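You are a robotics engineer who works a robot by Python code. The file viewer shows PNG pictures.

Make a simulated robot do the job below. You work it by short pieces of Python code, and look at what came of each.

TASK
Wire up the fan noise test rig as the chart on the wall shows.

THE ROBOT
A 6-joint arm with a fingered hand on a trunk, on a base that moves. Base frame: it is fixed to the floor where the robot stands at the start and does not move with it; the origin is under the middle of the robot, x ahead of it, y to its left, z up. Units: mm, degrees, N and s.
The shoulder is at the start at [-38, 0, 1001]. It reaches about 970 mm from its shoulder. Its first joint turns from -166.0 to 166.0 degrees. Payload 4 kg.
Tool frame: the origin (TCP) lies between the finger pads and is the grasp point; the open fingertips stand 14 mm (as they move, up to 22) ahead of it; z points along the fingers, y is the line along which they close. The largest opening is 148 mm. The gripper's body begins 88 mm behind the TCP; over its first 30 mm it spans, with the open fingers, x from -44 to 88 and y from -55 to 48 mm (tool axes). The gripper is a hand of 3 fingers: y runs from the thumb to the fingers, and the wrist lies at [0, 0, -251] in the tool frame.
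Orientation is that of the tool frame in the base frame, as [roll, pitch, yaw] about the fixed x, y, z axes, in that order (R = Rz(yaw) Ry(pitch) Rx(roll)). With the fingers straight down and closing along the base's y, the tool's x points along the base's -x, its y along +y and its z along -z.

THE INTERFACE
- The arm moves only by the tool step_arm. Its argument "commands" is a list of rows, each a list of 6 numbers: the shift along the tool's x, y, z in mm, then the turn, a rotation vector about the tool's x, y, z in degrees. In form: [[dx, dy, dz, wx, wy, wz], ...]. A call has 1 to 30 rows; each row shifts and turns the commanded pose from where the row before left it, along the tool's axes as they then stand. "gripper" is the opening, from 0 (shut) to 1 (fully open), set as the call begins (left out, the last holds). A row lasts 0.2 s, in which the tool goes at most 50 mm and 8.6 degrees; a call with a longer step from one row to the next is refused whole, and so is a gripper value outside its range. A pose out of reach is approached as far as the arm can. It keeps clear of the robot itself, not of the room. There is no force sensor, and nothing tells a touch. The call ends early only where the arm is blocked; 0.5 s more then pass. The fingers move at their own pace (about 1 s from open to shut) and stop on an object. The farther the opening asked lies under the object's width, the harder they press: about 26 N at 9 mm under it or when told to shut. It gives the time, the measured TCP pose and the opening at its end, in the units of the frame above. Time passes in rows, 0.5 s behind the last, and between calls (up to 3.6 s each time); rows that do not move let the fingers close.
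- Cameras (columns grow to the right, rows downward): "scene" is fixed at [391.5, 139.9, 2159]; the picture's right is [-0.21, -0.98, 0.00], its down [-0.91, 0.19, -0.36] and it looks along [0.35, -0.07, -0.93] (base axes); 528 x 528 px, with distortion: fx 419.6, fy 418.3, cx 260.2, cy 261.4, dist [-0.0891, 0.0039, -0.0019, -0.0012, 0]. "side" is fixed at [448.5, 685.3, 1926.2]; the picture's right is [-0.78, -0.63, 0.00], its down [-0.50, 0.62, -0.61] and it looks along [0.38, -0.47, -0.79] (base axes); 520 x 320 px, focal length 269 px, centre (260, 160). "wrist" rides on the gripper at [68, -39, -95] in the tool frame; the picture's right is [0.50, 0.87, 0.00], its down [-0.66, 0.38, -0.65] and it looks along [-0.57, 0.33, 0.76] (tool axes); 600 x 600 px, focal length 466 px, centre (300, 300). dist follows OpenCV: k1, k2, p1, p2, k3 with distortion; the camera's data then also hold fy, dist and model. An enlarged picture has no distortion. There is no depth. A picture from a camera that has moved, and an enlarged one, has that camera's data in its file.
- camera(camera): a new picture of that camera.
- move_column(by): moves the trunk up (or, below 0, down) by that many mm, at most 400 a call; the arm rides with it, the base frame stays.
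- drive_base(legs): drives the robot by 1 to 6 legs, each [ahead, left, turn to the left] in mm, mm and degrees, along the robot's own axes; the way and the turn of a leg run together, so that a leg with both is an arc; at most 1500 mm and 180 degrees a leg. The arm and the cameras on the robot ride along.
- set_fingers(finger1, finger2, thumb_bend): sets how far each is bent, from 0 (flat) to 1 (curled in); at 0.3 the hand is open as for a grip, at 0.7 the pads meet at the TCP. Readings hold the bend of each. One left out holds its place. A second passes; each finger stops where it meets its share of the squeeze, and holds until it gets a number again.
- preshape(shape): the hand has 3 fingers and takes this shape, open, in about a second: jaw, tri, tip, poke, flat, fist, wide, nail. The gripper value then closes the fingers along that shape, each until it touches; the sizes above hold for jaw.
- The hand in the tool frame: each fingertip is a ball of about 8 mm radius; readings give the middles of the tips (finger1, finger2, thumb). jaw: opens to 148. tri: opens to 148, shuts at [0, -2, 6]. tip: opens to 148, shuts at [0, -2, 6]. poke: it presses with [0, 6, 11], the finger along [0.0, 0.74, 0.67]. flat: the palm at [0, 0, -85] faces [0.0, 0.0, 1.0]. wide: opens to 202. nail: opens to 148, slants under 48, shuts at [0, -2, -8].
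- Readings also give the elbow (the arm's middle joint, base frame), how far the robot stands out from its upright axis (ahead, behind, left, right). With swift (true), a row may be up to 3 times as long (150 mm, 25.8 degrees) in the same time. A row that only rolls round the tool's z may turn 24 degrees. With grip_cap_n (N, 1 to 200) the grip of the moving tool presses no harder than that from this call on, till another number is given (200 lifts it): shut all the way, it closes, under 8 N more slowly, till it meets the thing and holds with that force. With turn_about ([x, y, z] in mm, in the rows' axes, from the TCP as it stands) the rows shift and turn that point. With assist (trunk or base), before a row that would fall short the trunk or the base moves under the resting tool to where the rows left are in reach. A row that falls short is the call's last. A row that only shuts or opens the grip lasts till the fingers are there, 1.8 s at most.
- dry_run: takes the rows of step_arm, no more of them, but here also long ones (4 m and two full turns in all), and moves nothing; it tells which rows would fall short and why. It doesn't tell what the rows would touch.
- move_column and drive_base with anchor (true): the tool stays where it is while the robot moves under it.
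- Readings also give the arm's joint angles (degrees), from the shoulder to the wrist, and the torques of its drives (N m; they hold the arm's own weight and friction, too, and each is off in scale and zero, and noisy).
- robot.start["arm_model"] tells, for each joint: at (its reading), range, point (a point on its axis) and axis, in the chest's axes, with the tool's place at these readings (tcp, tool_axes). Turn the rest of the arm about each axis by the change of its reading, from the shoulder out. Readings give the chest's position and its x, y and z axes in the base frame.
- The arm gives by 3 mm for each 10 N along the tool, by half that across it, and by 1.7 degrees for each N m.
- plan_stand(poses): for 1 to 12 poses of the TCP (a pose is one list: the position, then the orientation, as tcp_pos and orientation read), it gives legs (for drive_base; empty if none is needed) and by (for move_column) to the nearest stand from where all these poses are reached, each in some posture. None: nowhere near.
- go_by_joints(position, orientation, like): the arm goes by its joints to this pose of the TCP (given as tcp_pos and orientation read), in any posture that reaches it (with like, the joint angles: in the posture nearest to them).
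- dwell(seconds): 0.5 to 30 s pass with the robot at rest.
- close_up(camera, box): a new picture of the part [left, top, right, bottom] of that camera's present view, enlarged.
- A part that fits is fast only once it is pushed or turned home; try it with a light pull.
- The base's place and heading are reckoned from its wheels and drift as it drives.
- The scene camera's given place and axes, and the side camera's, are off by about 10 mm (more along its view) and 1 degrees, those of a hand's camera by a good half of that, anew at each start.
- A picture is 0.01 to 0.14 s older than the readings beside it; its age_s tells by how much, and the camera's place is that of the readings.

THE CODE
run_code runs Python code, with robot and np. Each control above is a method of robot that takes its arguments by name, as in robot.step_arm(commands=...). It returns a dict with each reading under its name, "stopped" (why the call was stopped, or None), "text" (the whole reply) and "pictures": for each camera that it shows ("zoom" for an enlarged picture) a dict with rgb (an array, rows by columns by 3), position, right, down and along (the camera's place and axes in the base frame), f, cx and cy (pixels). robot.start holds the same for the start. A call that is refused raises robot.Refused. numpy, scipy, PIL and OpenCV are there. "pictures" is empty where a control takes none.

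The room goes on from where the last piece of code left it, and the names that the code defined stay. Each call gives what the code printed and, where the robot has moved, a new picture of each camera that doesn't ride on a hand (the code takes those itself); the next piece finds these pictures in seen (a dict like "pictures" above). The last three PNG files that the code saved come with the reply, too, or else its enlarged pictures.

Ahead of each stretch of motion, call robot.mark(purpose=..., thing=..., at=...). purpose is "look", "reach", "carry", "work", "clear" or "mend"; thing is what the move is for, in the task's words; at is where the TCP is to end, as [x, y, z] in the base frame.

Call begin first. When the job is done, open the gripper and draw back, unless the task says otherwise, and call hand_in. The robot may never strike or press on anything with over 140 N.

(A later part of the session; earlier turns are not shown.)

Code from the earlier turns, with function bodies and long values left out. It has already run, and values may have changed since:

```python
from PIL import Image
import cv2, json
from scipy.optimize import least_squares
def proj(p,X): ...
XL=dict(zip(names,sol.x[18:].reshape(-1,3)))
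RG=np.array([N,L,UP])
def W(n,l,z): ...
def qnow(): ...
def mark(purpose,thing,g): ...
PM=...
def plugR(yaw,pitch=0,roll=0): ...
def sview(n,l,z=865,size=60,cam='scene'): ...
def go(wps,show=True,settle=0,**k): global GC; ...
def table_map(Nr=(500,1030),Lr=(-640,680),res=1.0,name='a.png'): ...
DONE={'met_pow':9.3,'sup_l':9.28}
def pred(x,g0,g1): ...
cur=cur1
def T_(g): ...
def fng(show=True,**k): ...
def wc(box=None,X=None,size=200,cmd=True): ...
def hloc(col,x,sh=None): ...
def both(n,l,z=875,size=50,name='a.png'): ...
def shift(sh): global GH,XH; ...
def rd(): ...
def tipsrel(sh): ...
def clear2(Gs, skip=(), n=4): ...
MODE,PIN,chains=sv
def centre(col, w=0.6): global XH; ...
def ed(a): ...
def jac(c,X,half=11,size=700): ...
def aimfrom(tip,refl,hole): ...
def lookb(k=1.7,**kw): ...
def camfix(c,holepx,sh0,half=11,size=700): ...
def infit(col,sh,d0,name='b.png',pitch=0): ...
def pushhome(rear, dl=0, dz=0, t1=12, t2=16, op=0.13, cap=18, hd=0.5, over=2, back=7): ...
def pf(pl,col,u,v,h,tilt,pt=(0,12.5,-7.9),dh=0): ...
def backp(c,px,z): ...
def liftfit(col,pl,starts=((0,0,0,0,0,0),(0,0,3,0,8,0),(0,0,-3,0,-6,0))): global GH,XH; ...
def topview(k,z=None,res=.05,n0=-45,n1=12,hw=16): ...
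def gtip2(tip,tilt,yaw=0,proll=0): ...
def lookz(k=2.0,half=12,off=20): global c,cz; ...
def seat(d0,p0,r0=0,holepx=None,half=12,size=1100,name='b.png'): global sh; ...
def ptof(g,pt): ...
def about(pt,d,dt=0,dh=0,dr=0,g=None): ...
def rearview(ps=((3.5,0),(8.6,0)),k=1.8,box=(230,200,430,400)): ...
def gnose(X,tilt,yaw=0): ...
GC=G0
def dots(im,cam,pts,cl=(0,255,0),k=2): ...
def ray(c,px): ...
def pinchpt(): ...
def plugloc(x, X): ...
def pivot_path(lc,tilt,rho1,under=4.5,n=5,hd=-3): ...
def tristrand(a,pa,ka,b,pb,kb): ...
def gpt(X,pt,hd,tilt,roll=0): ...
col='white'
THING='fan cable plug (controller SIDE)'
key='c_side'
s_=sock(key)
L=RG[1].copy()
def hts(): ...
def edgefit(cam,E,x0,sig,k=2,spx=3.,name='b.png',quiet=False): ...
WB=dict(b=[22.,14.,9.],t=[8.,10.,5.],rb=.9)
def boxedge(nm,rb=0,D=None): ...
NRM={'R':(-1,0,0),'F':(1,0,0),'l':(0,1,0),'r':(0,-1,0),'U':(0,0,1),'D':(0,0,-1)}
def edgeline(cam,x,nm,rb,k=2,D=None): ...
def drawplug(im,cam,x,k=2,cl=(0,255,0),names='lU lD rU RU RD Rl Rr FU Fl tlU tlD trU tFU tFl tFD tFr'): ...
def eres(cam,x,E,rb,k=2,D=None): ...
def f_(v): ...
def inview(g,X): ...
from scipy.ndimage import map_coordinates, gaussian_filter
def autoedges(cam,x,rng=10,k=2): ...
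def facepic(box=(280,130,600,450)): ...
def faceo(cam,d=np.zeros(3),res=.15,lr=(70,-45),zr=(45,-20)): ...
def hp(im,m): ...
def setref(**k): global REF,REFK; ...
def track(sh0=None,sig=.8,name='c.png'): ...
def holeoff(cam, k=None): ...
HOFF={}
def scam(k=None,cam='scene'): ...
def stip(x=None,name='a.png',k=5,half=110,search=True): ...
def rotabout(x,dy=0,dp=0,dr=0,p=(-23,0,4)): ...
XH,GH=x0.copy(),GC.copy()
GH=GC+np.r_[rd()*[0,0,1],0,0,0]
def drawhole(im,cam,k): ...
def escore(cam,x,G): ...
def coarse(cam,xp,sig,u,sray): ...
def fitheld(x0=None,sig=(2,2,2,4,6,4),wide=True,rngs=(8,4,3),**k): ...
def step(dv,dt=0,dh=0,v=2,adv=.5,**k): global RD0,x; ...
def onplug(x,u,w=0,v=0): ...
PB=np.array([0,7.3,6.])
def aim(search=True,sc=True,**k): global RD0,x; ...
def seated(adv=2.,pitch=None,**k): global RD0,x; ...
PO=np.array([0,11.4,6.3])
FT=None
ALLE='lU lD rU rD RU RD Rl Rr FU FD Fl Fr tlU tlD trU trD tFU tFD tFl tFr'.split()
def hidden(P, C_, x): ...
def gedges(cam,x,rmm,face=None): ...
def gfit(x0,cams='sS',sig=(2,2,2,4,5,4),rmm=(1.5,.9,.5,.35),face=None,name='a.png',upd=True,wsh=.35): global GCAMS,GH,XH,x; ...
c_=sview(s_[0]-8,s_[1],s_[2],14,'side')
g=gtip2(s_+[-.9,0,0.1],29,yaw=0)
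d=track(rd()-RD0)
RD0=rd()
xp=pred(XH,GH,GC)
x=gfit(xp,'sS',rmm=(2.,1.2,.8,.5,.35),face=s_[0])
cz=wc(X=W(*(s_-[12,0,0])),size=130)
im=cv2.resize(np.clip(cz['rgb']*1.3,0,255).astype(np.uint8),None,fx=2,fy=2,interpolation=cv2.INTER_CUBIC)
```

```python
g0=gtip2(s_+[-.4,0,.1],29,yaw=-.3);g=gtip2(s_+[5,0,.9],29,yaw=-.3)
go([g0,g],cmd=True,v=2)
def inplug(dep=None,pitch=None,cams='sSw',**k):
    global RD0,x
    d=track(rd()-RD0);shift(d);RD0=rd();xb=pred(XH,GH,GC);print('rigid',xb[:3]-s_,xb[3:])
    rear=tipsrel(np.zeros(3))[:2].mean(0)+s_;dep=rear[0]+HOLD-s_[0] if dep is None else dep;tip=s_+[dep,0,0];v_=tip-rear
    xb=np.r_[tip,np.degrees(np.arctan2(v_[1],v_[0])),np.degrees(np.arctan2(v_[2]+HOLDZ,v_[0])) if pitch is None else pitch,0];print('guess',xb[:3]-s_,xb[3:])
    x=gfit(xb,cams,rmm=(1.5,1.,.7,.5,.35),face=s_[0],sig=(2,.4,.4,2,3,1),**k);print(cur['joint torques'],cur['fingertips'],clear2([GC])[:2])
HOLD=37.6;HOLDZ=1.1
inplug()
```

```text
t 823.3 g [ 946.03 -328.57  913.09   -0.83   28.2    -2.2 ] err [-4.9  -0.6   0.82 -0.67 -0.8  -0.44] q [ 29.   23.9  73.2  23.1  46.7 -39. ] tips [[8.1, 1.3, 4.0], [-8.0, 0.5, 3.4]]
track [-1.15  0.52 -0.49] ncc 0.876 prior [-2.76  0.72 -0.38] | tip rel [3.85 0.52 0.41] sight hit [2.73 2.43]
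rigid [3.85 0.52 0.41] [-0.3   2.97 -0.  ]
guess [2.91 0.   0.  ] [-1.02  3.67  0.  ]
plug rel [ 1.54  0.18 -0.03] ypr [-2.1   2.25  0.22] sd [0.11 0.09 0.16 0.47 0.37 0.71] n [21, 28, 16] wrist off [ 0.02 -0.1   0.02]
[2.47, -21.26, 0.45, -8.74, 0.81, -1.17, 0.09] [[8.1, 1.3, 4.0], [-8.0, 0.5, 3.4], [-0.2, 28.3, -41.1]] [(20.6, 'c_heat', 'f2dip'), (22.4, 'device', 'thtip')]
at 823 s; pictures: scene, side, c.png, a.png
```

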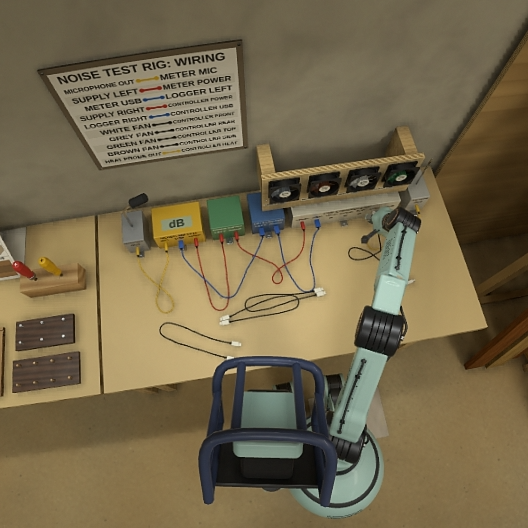

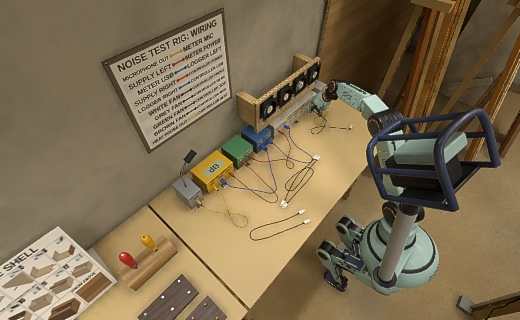

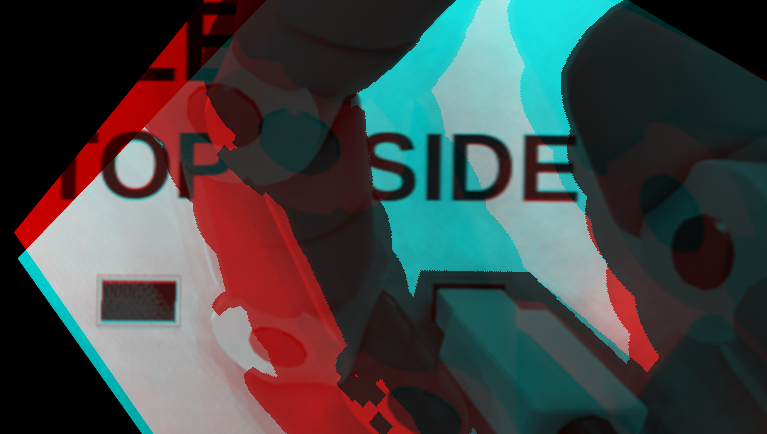

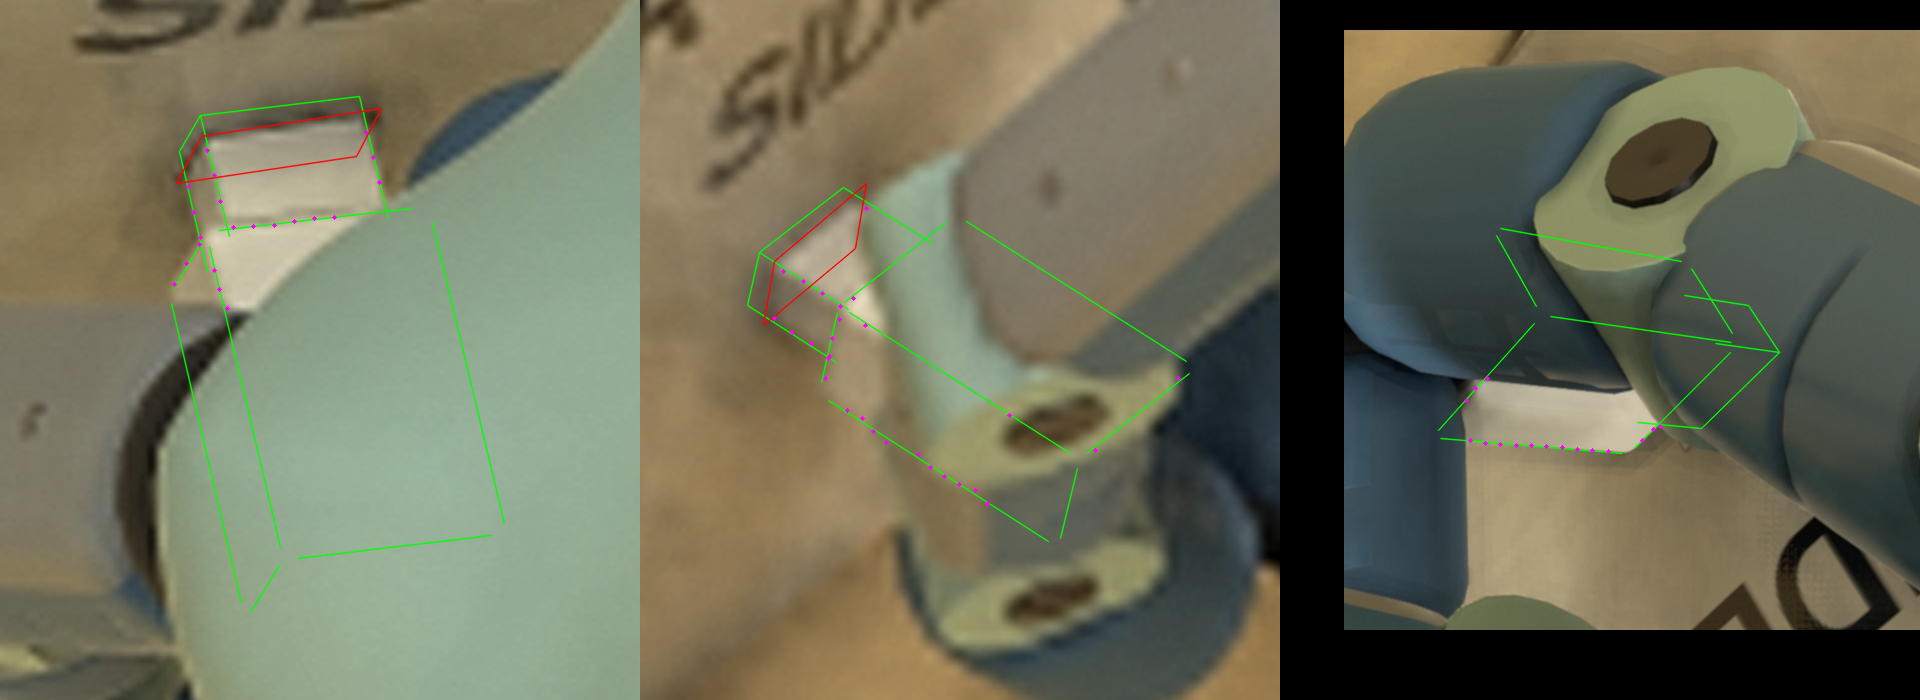

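```python
go([GC+[6,-1.2,1.6,0,0,0]],cmd=True,v=2);HOLD=36.3;inplug()
```

```text
t 824.7 g [ 951.13 -329.91  914.38   -0.73   28.1    -2.1 ] err [-4.66 -1.27  1.01 -0.57 -0.9  -0.34] q [ 28.9  24.8  71.5  22.7  47.7 -38.5] tips [[8.3, -1.7, 2.9], [-8.4, -2.3, 2.9]]
track [-1.65 -0.09 -0.11] ncc 0.862 prior [-0.9  -0.14 -0.3 ] | tip rel [ 5.9  -1.11  1.46] sight hit [2.35 4.64]
rigid [ 5.9  -1.11  1.46] [-2.1   2.25  0.22]
guess [3.04 0.   0.  ] [1.17 2.56 0.  ]
plug rel [ 3.27 -0.01  0.19] ypr [ 0.65  0.82 -0.23] sd [0.14 0.13 0.18 0.6  0.43 0.82] n [10, 26, 14] wrist off [ 0.08  0.21 -0.21]
[1.85, -21.98, 0.21, -9.58, 1.1, -1.94, 0.13] [[8.3, -1.7, 2.9], [-8.4, -2.3, 2.9], [-0.3, 27.9, -41.3]] [(18.0, 'device', 'thtip'), (18.7, 'c_heat', 'f2dip')]
at 825 s; pictures: scene, side, c.png, a.png
```

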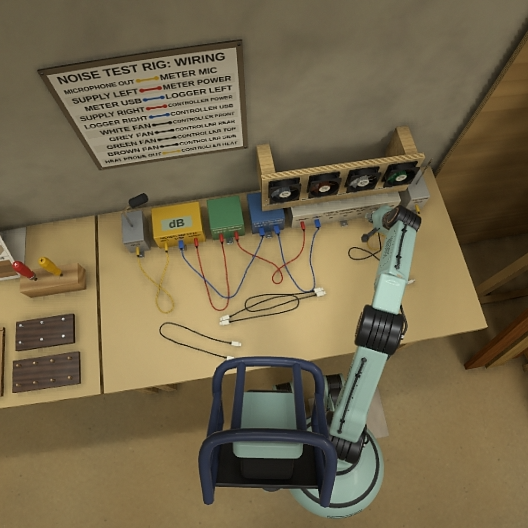

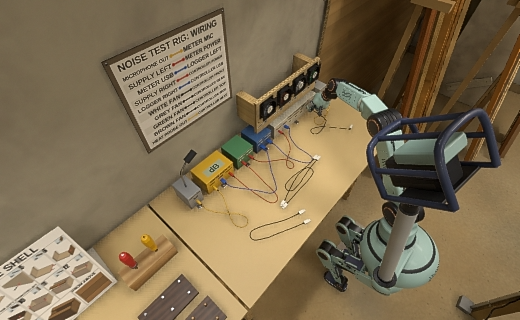

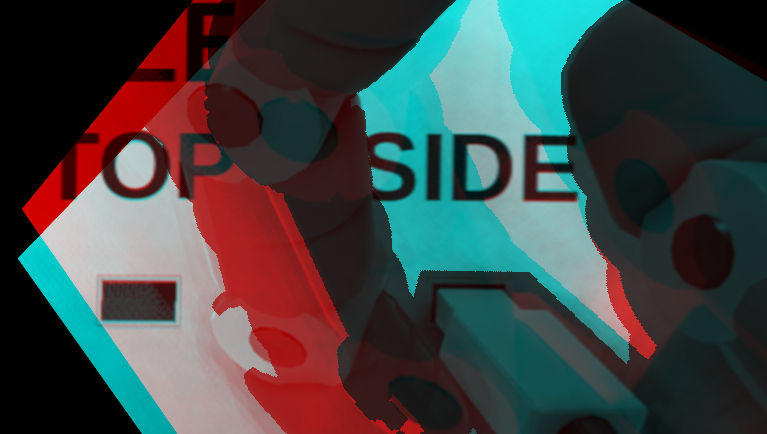

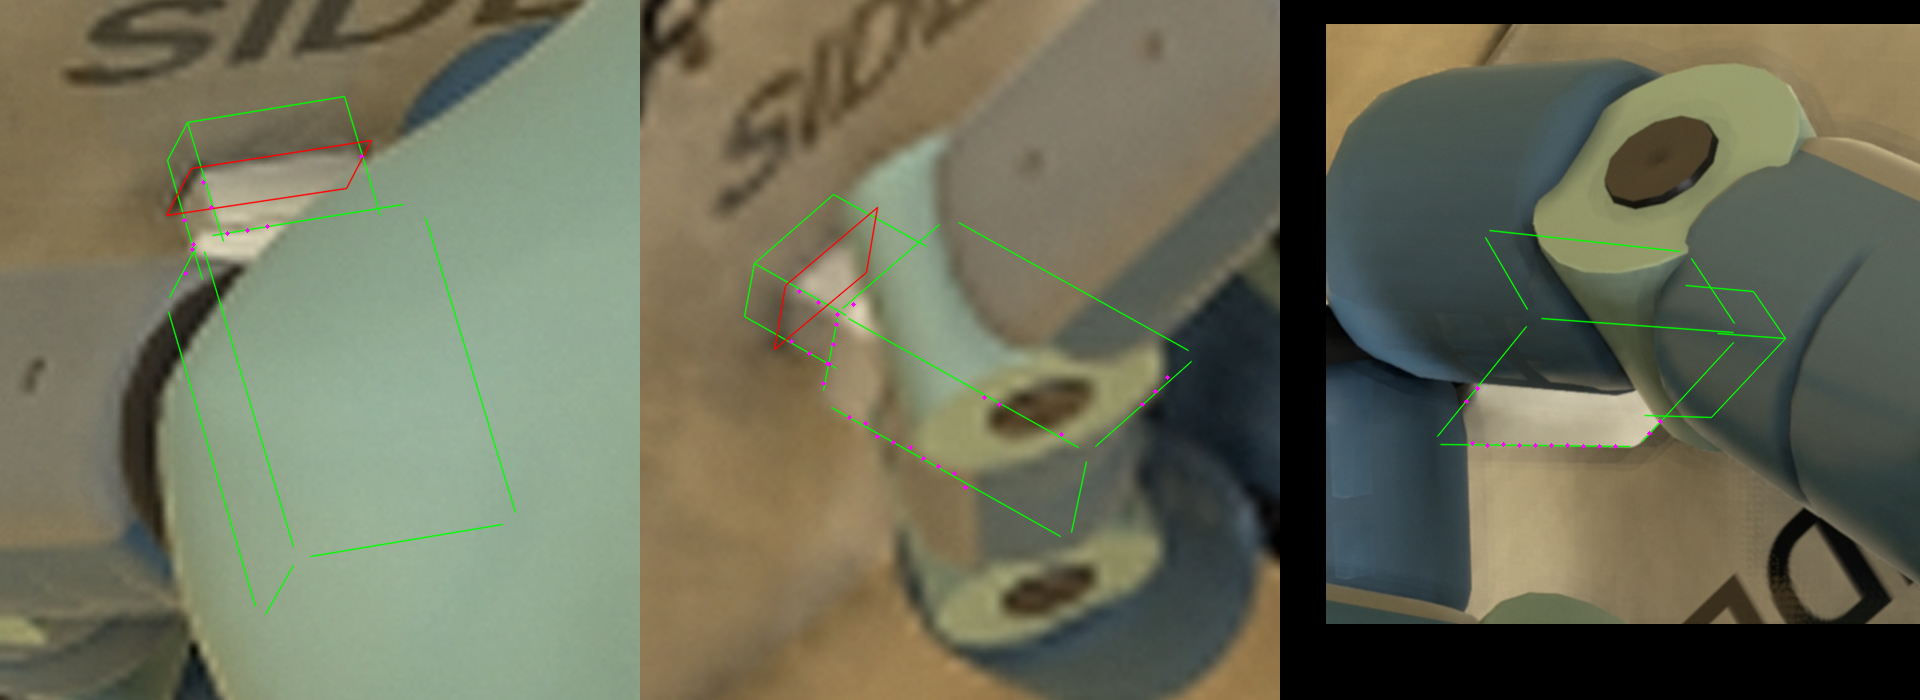

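```python
go([GC+[8,-.4,2.0,0,0,0]],cmd=True,v=2.5);HOLD=36.2;inplug()
```

```text
t 826.3 g [ 959.71 -330.12  916.19   -0.23   28.3    -2.1 ] err [-2.43 -0.99  0.93 -0.07 -0.7  -0.34] q [ 28.7  25.9  69.3  22.6  48.6 -38.4] tips [[7.8, -4.3, 2.4], [-7.8, -4.8, 2.0]]
track [-0.62  0.3  -0.28] ncc 0.919 prior [ 0.58  0.19 -0.19] | tip rel [10.65 -0.11  1.91] sight hit [6.17 7.88]
rigid [10.65 -0.11  1.91] [ 0.65  0.82 -0.23]
guess [7.75 0.   0.  ] [1.27 0.83 0.  ]
plug rel [ 7.94 -0.68  0.02] ypr [-0.01 -1.87  0.46] sd [0.28 0.45 0.42 0.78 0.54 0.89] n [0, 17, 13] wrist off [ 0.14  0.55 -0.18]
[0.28, -23.2, 0.47, -11.18, 1.6, -2.65, 0.16] [[7.8, -4.3, 2.4], [-7.8, -4.8, 2.0], [-0.3, 27.9, -41.3]] [(10.6, 'device', 'thtip'), (15.9, 'device', 'f1pip')]
at 826 s; pictures: scene, side, c.png, a.png
```

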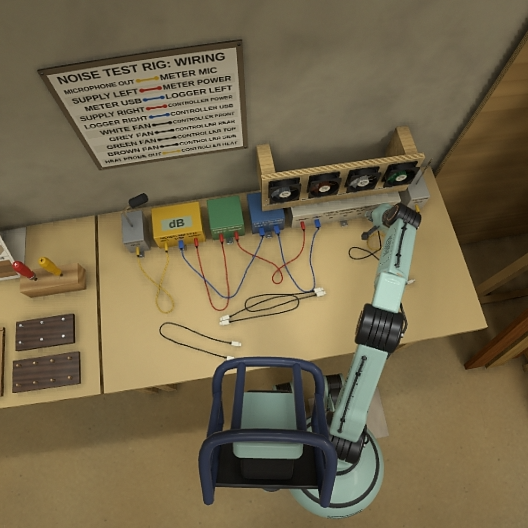

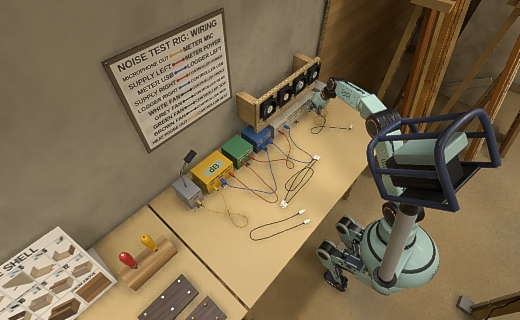

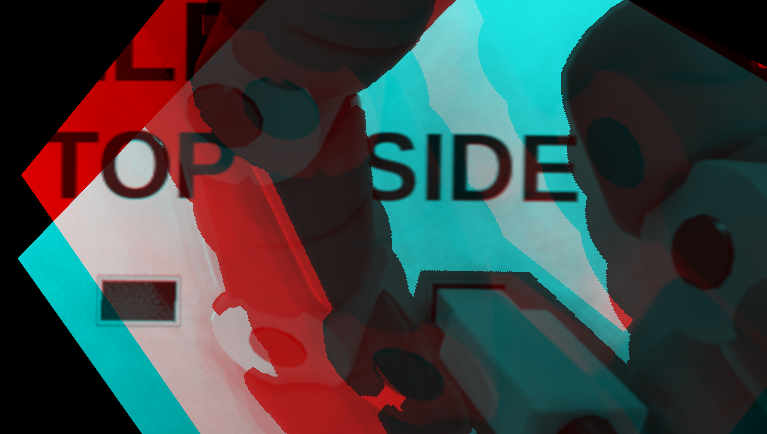

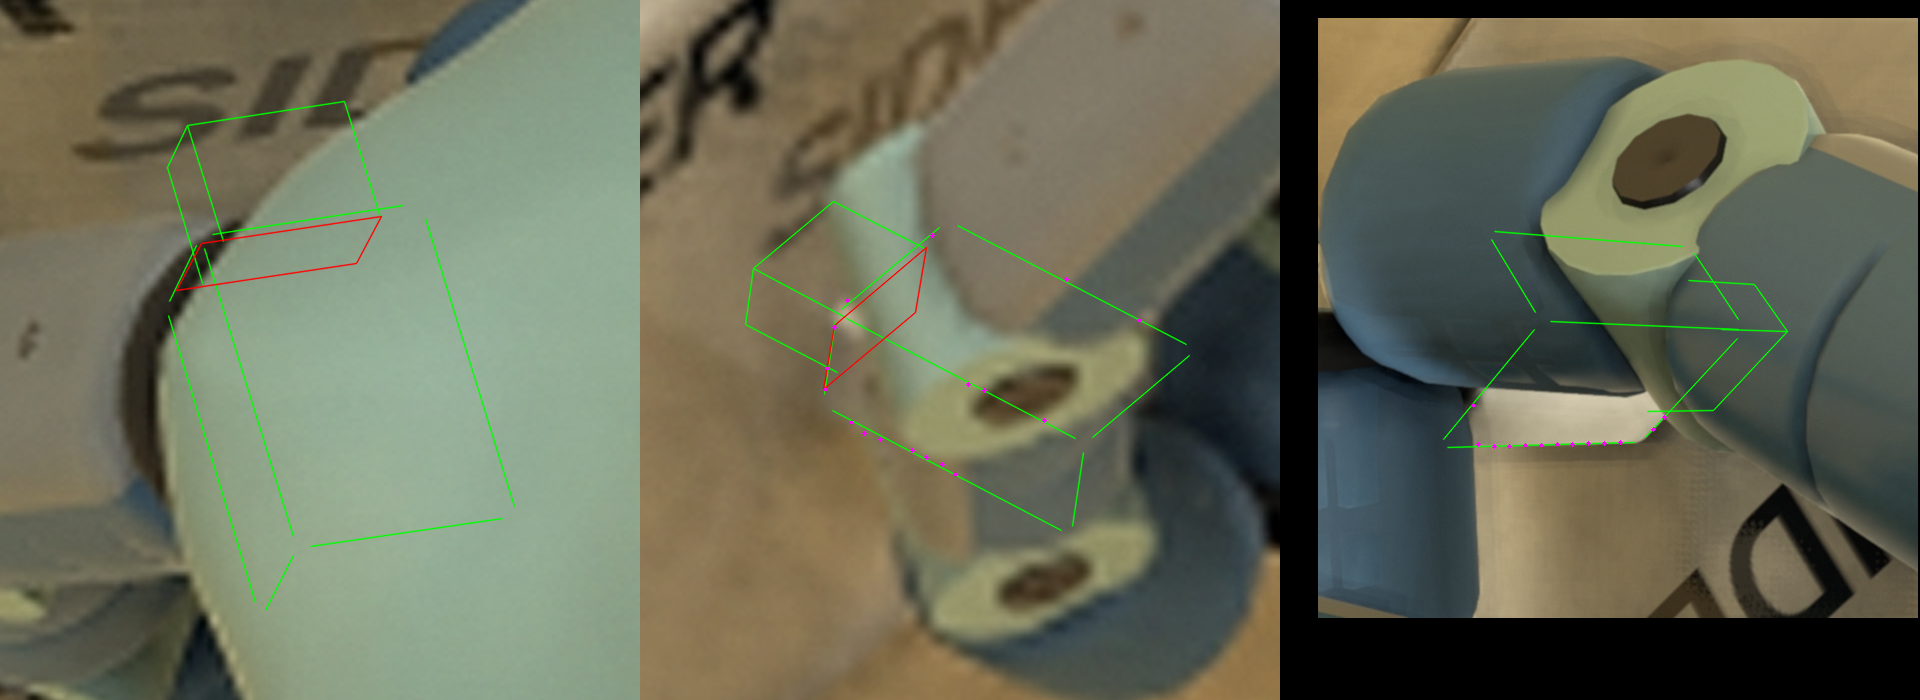

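```python
go([GC+[2.5,0,.2,0,0,0]],cmd=True,v=2.5);print(cur['joint torques'],cur['fingertips'])
mark('clear',THING,GC+[-40,0,20,0,0,0])
go([GC+[-13,.5,-3.8,0,0,0]],cmd=True,v=5);print(cur['joint torques'],cur['fingertips'])
fng(a=.62,b=.62)
d=track(rd()-RD0);shift(d);RD0=rd()
x=gfit(np.r_[s_+[7.7,0,0],0,0,0],'sSw',rmm=(1.5,1.,.7,.5,.35),face=s_[0],sig=(2,.4,.4,2,3,1))
```

```text
t 827.1 g [ 960.8  -329.87  916.19   -0.33   28.3    -2.1 ] err [-3.22 -1.03  1.01 -0.17 -0.7  -0.34] q [ 28.6  26.1  68.8  22.4  48.8 -38.1] tips [[7.9, -6.2, 0.7], [-8.2, -5.2, 1.3]]
[-0.49, -23.26, 0.72, -11.94, 1.94, -3.06, 0.12] [[7.9, -6.2, 0.7], [-8.2, -5.2, 1.3], [0.4, 26.7, -41.9]]
t 828.2 g [ 953.79 -330.54  913.2    -0.23   28.5    -2.1 ] err [ 2.77 -2.2   1.82 -0.07 -0.5  -0.34] q [ 29.   24.6  72.1  23.6  46.9 -39.7] tips [[8.6, 0.7, 3.9], [-7.9, 1.2, 3.6]]
[2.95, -20.23, 0.6, -7.64, 0.27, -0.27, 0.1] [[8.6, 0.7, 3.9], [-7.9, 1.2, 3.6], [0.4, 26.7, -41.9]]
t 829.5 bend [0.62, 0.62, 1.0] [[19.9, 11.3, 6.3], [-19.6, 11.1, 5.7], [0.2, 28.5, -39.5]] w 37.9
track [ 4.39  0.3  -0.07] ncc 0.93 prior [ 4.29  0.77 -0.79] | tip rel [ 1.83  0.12 -3.65] sight hit [ 1.24 -2.57]
plug rel [ 8.33 -0.25 -0.07] ypr [0.48 1.86 1.81] sd [0.09 0.13 0.17 0.22 0.18 0.27] n [17, 31, 57] wrist off [ 0.2  -0.17 -0.15]
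at 829 s; pictures: scene, side, c.png, a.png
```

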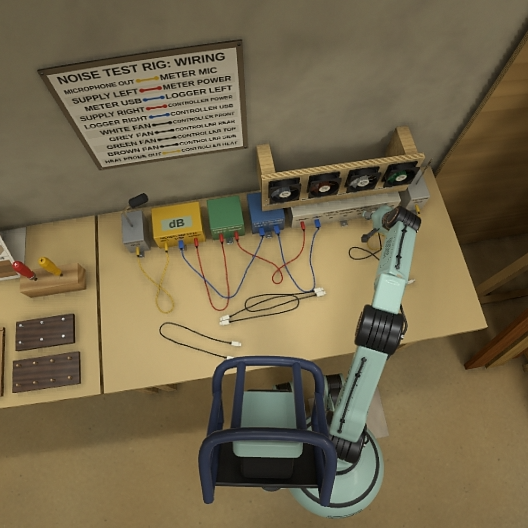

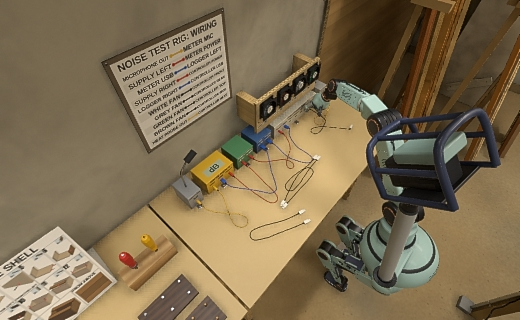

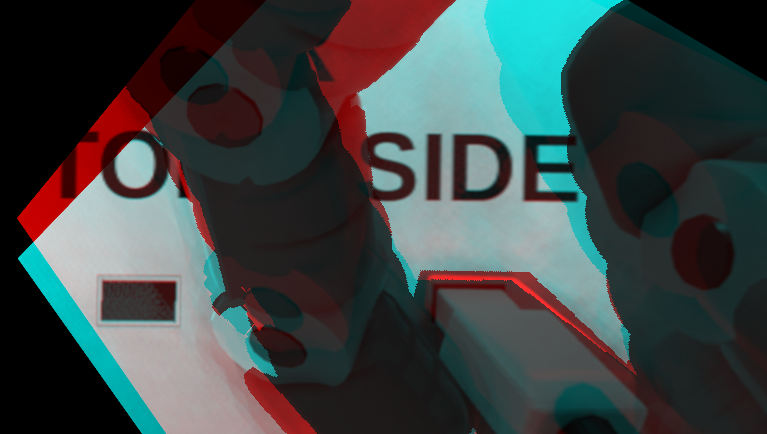

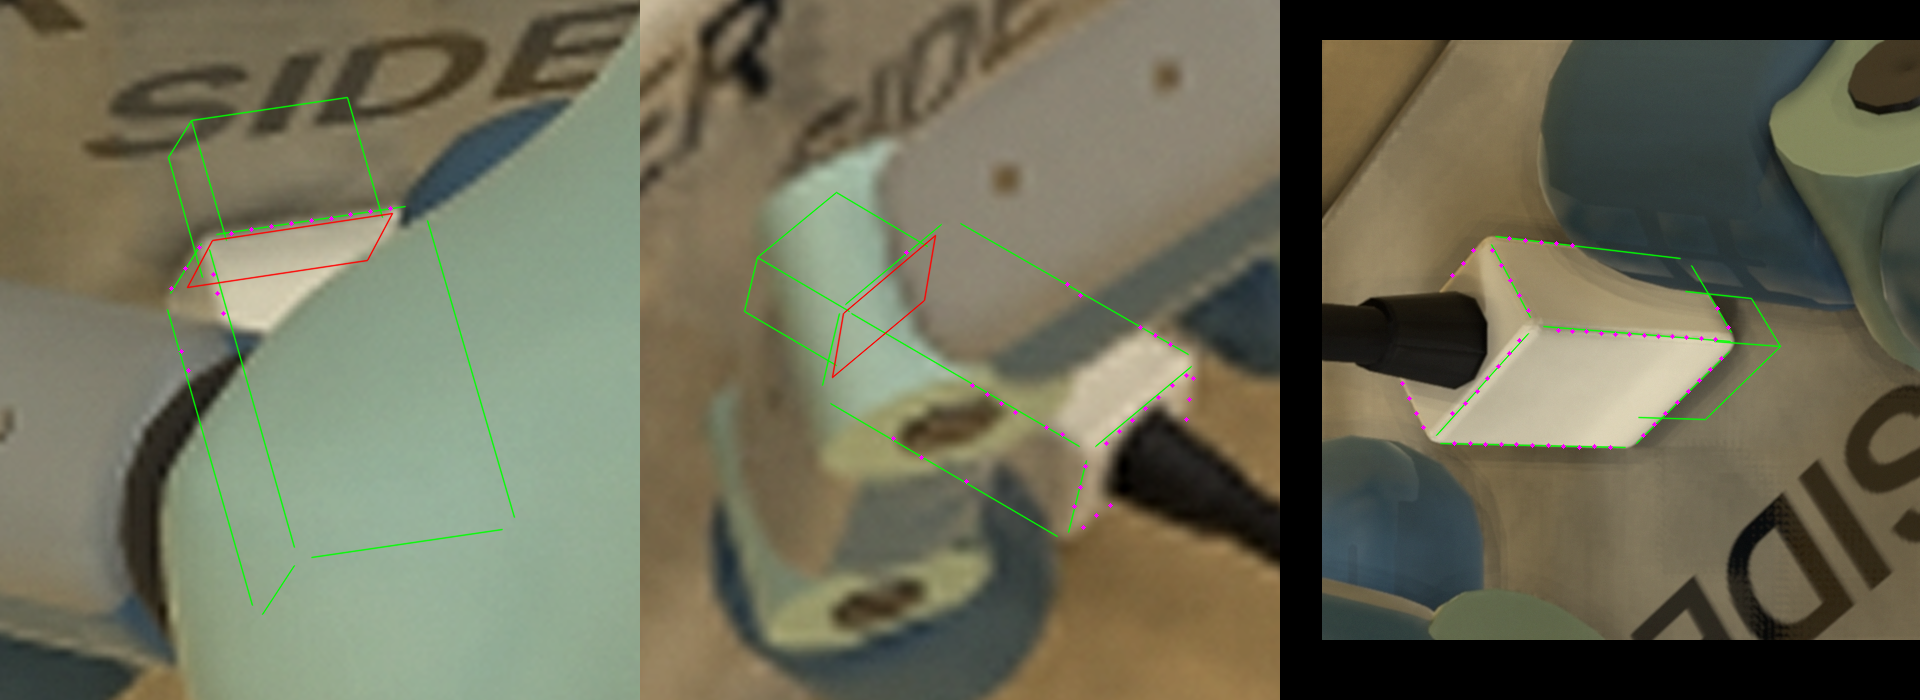

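```python
DONE['c_side']=8.0
t=table_map((540,1060),(-520,480),res=0.55,name='a.png')
both(745,-80,865,36,name='b.png')
```

```text
at 829 s; pictures: a.png, b.png
```

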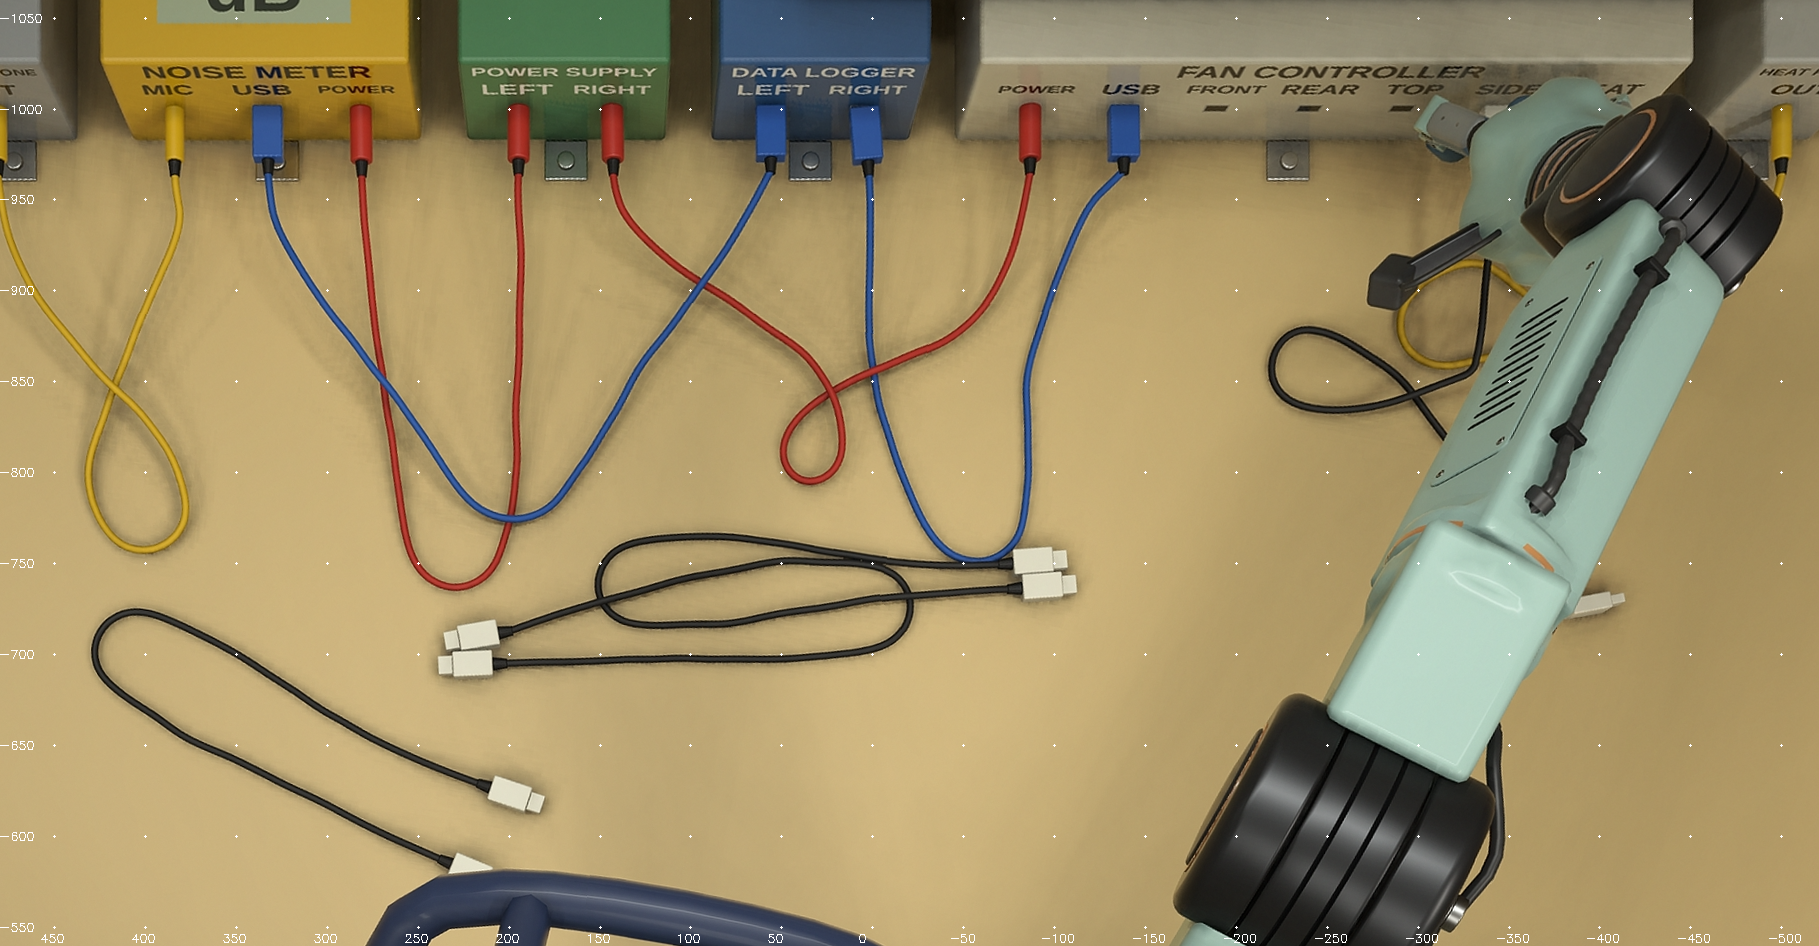

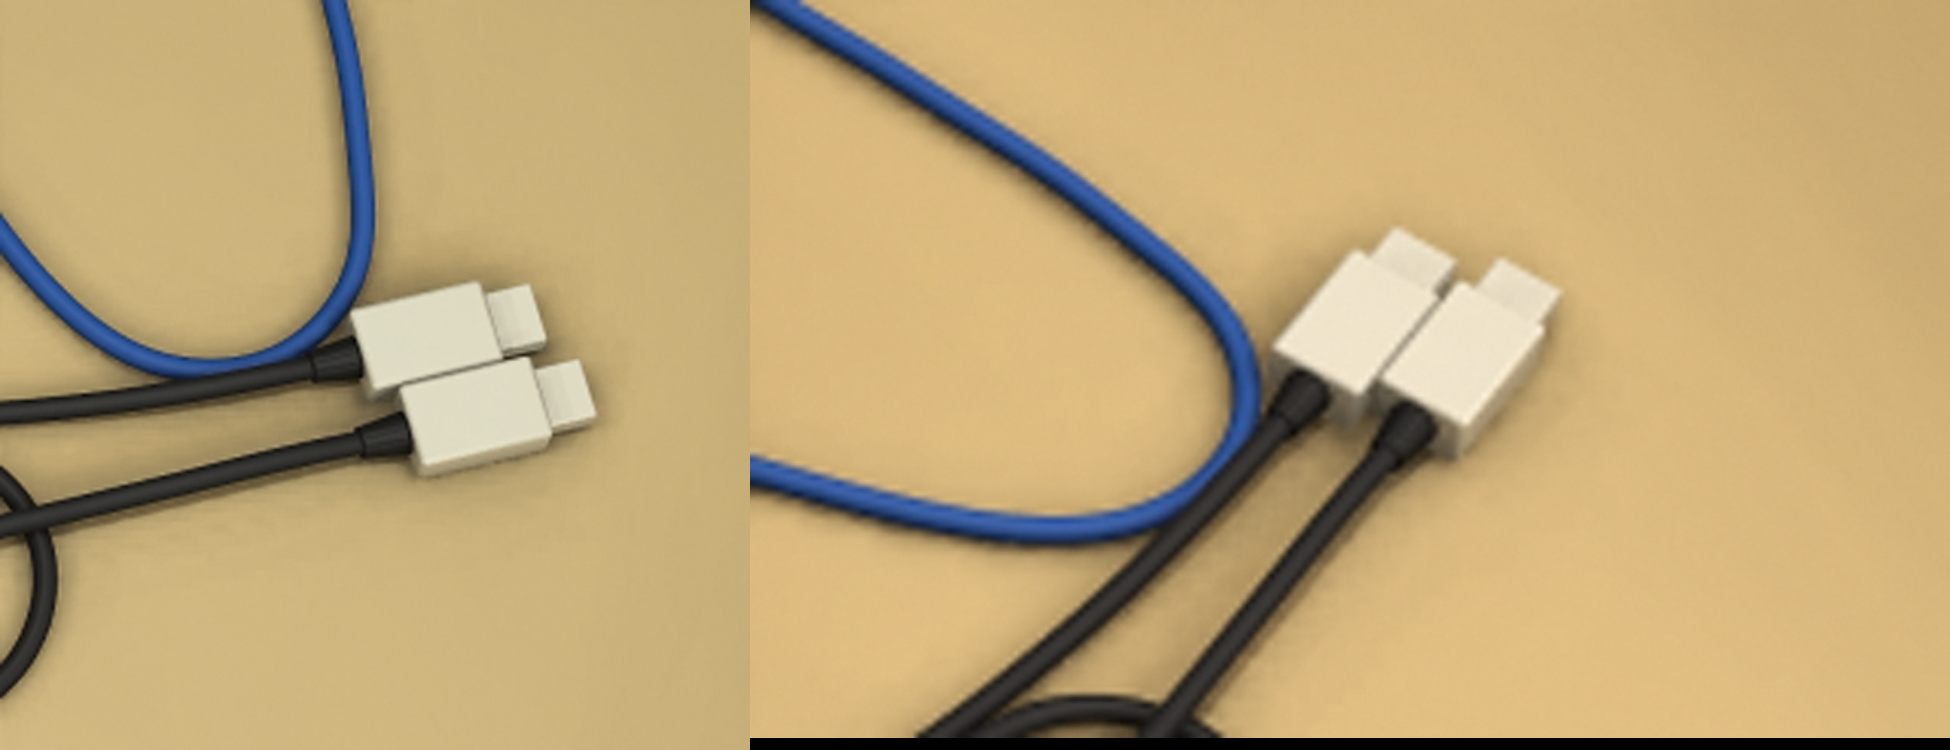

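```python
import inspect
t=table_map(Nr=(520,1060),Lr=(-520,330),res=.55,name='a.png')
both(728,-396,868,40,'b.png')
im=robot.camera(camera='side')['pictures']['side']['rgb'];Image.fromarray(cv2.resize(im,None,fx=3,fy=3,interpolation=cv2.INTER_CUBIC)).save('c.png')
print(qnow(),cur['bend'],cur['fingertips'])
```

```text
[ 29.   24.7  72.1  23.6  46.9 -39.6] [0.62, 0.62, 1.0] [[19.9, 11.3, 6.3], [-19.6, 11.1, 5.7], [0.2, 28.5, -39.5]]
at 829 s; pictures: a.png, b.png, c.png
```

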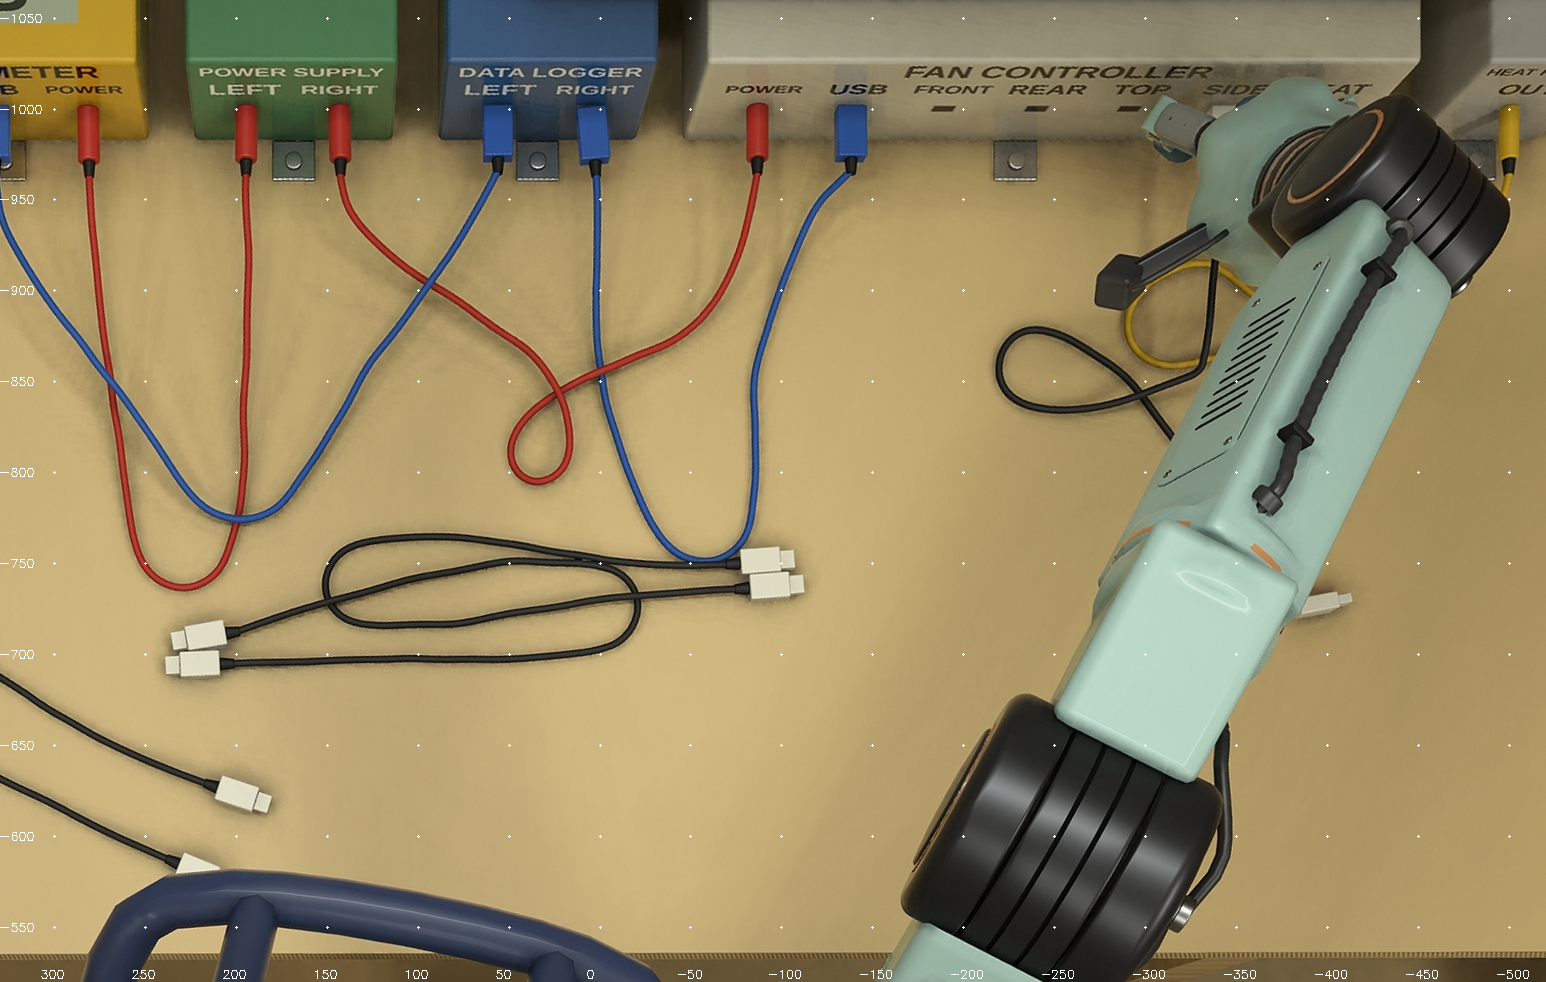

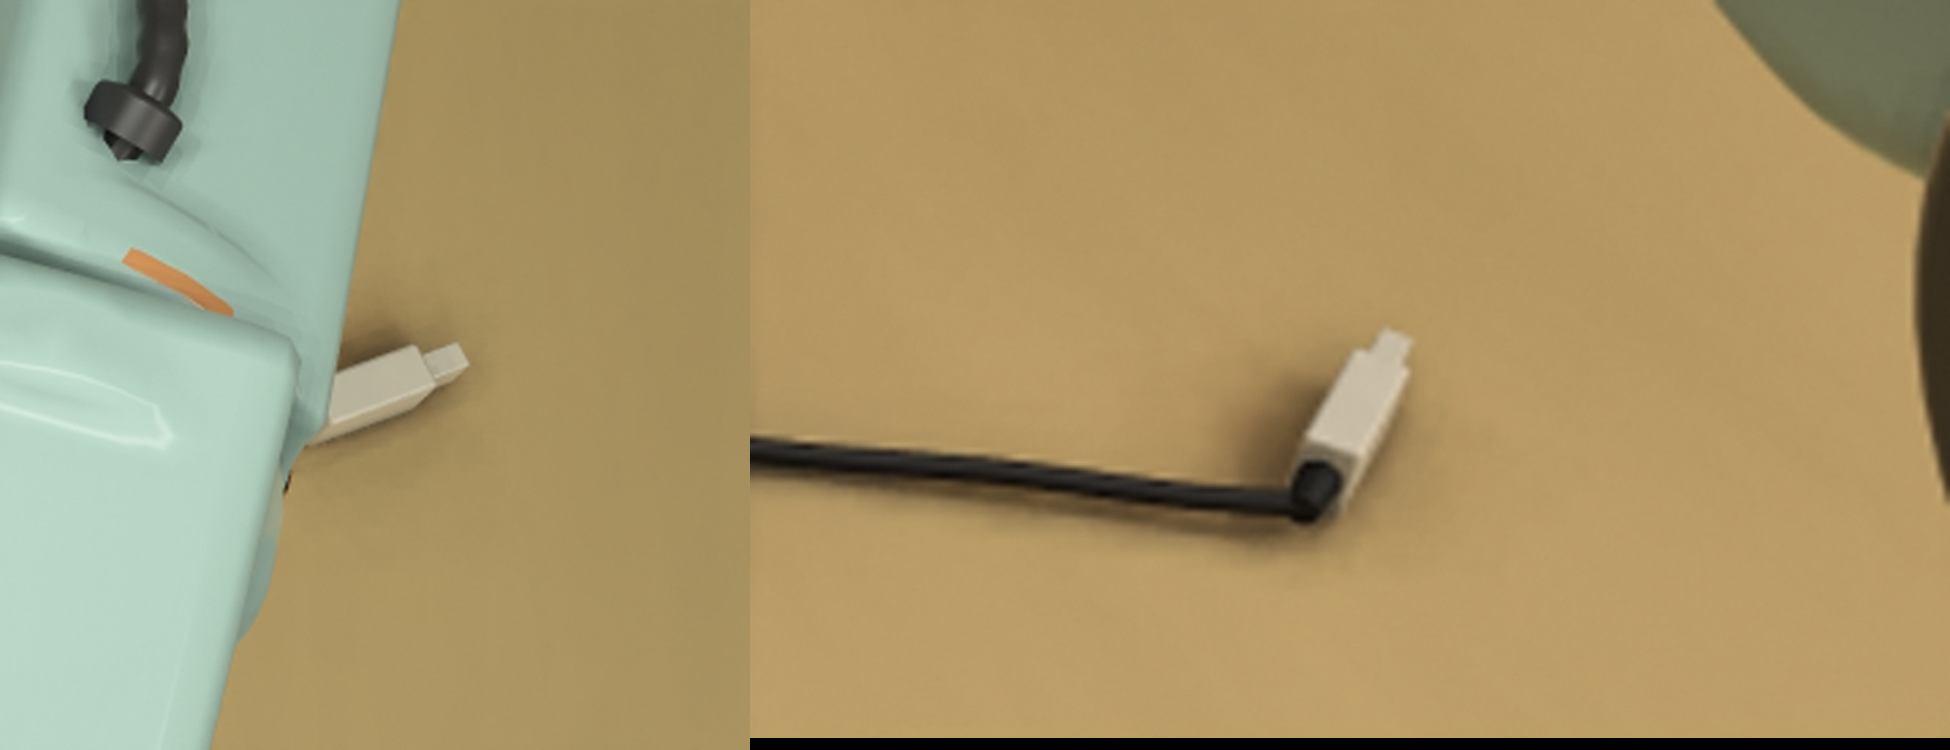

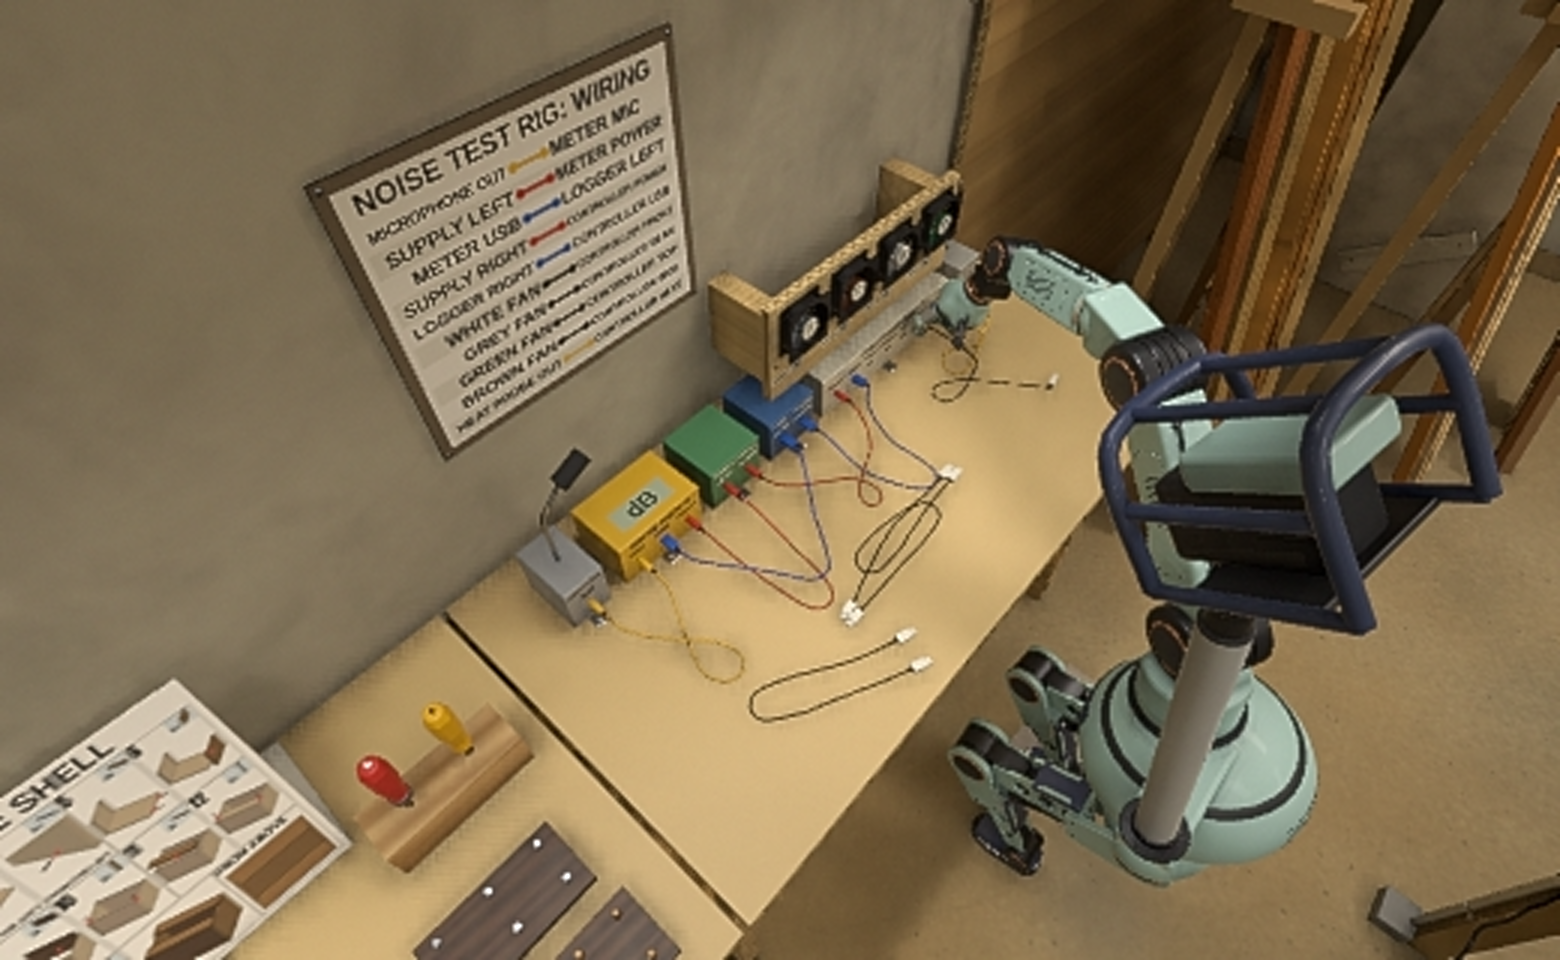

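```python
c=wc(X=W(*ptof(GC,PO)),size=200);Image.fromarray(np.clip(c['rgb']*1.3,0,255).astype(np.uint8)).resize((1000,1000)).save('a.png')
both(730,148,863,30,'b.png')
both(742,-60,863,40,'c.png')
print(PIN,PB,PO,FT if 'FT' in globals() else None,WB,PM['white'])
```

```text
[ 0.   7.5 -8. ] [0.  7.3 6. ] [ 0.  11.4  6.3] None {'b': [22.0, 14.0, 9.0], 't': [8.0, 9.6, 5.0], 'rb': np.float64(1.1637747547953214)} {'b': (21.7, 13.6, 9.2), 't': (7.9, 9.5, 6.0), 'rnd': False, 'tb': 0.5}
at 829 s; pictures: a.png, b.png, c.png
```

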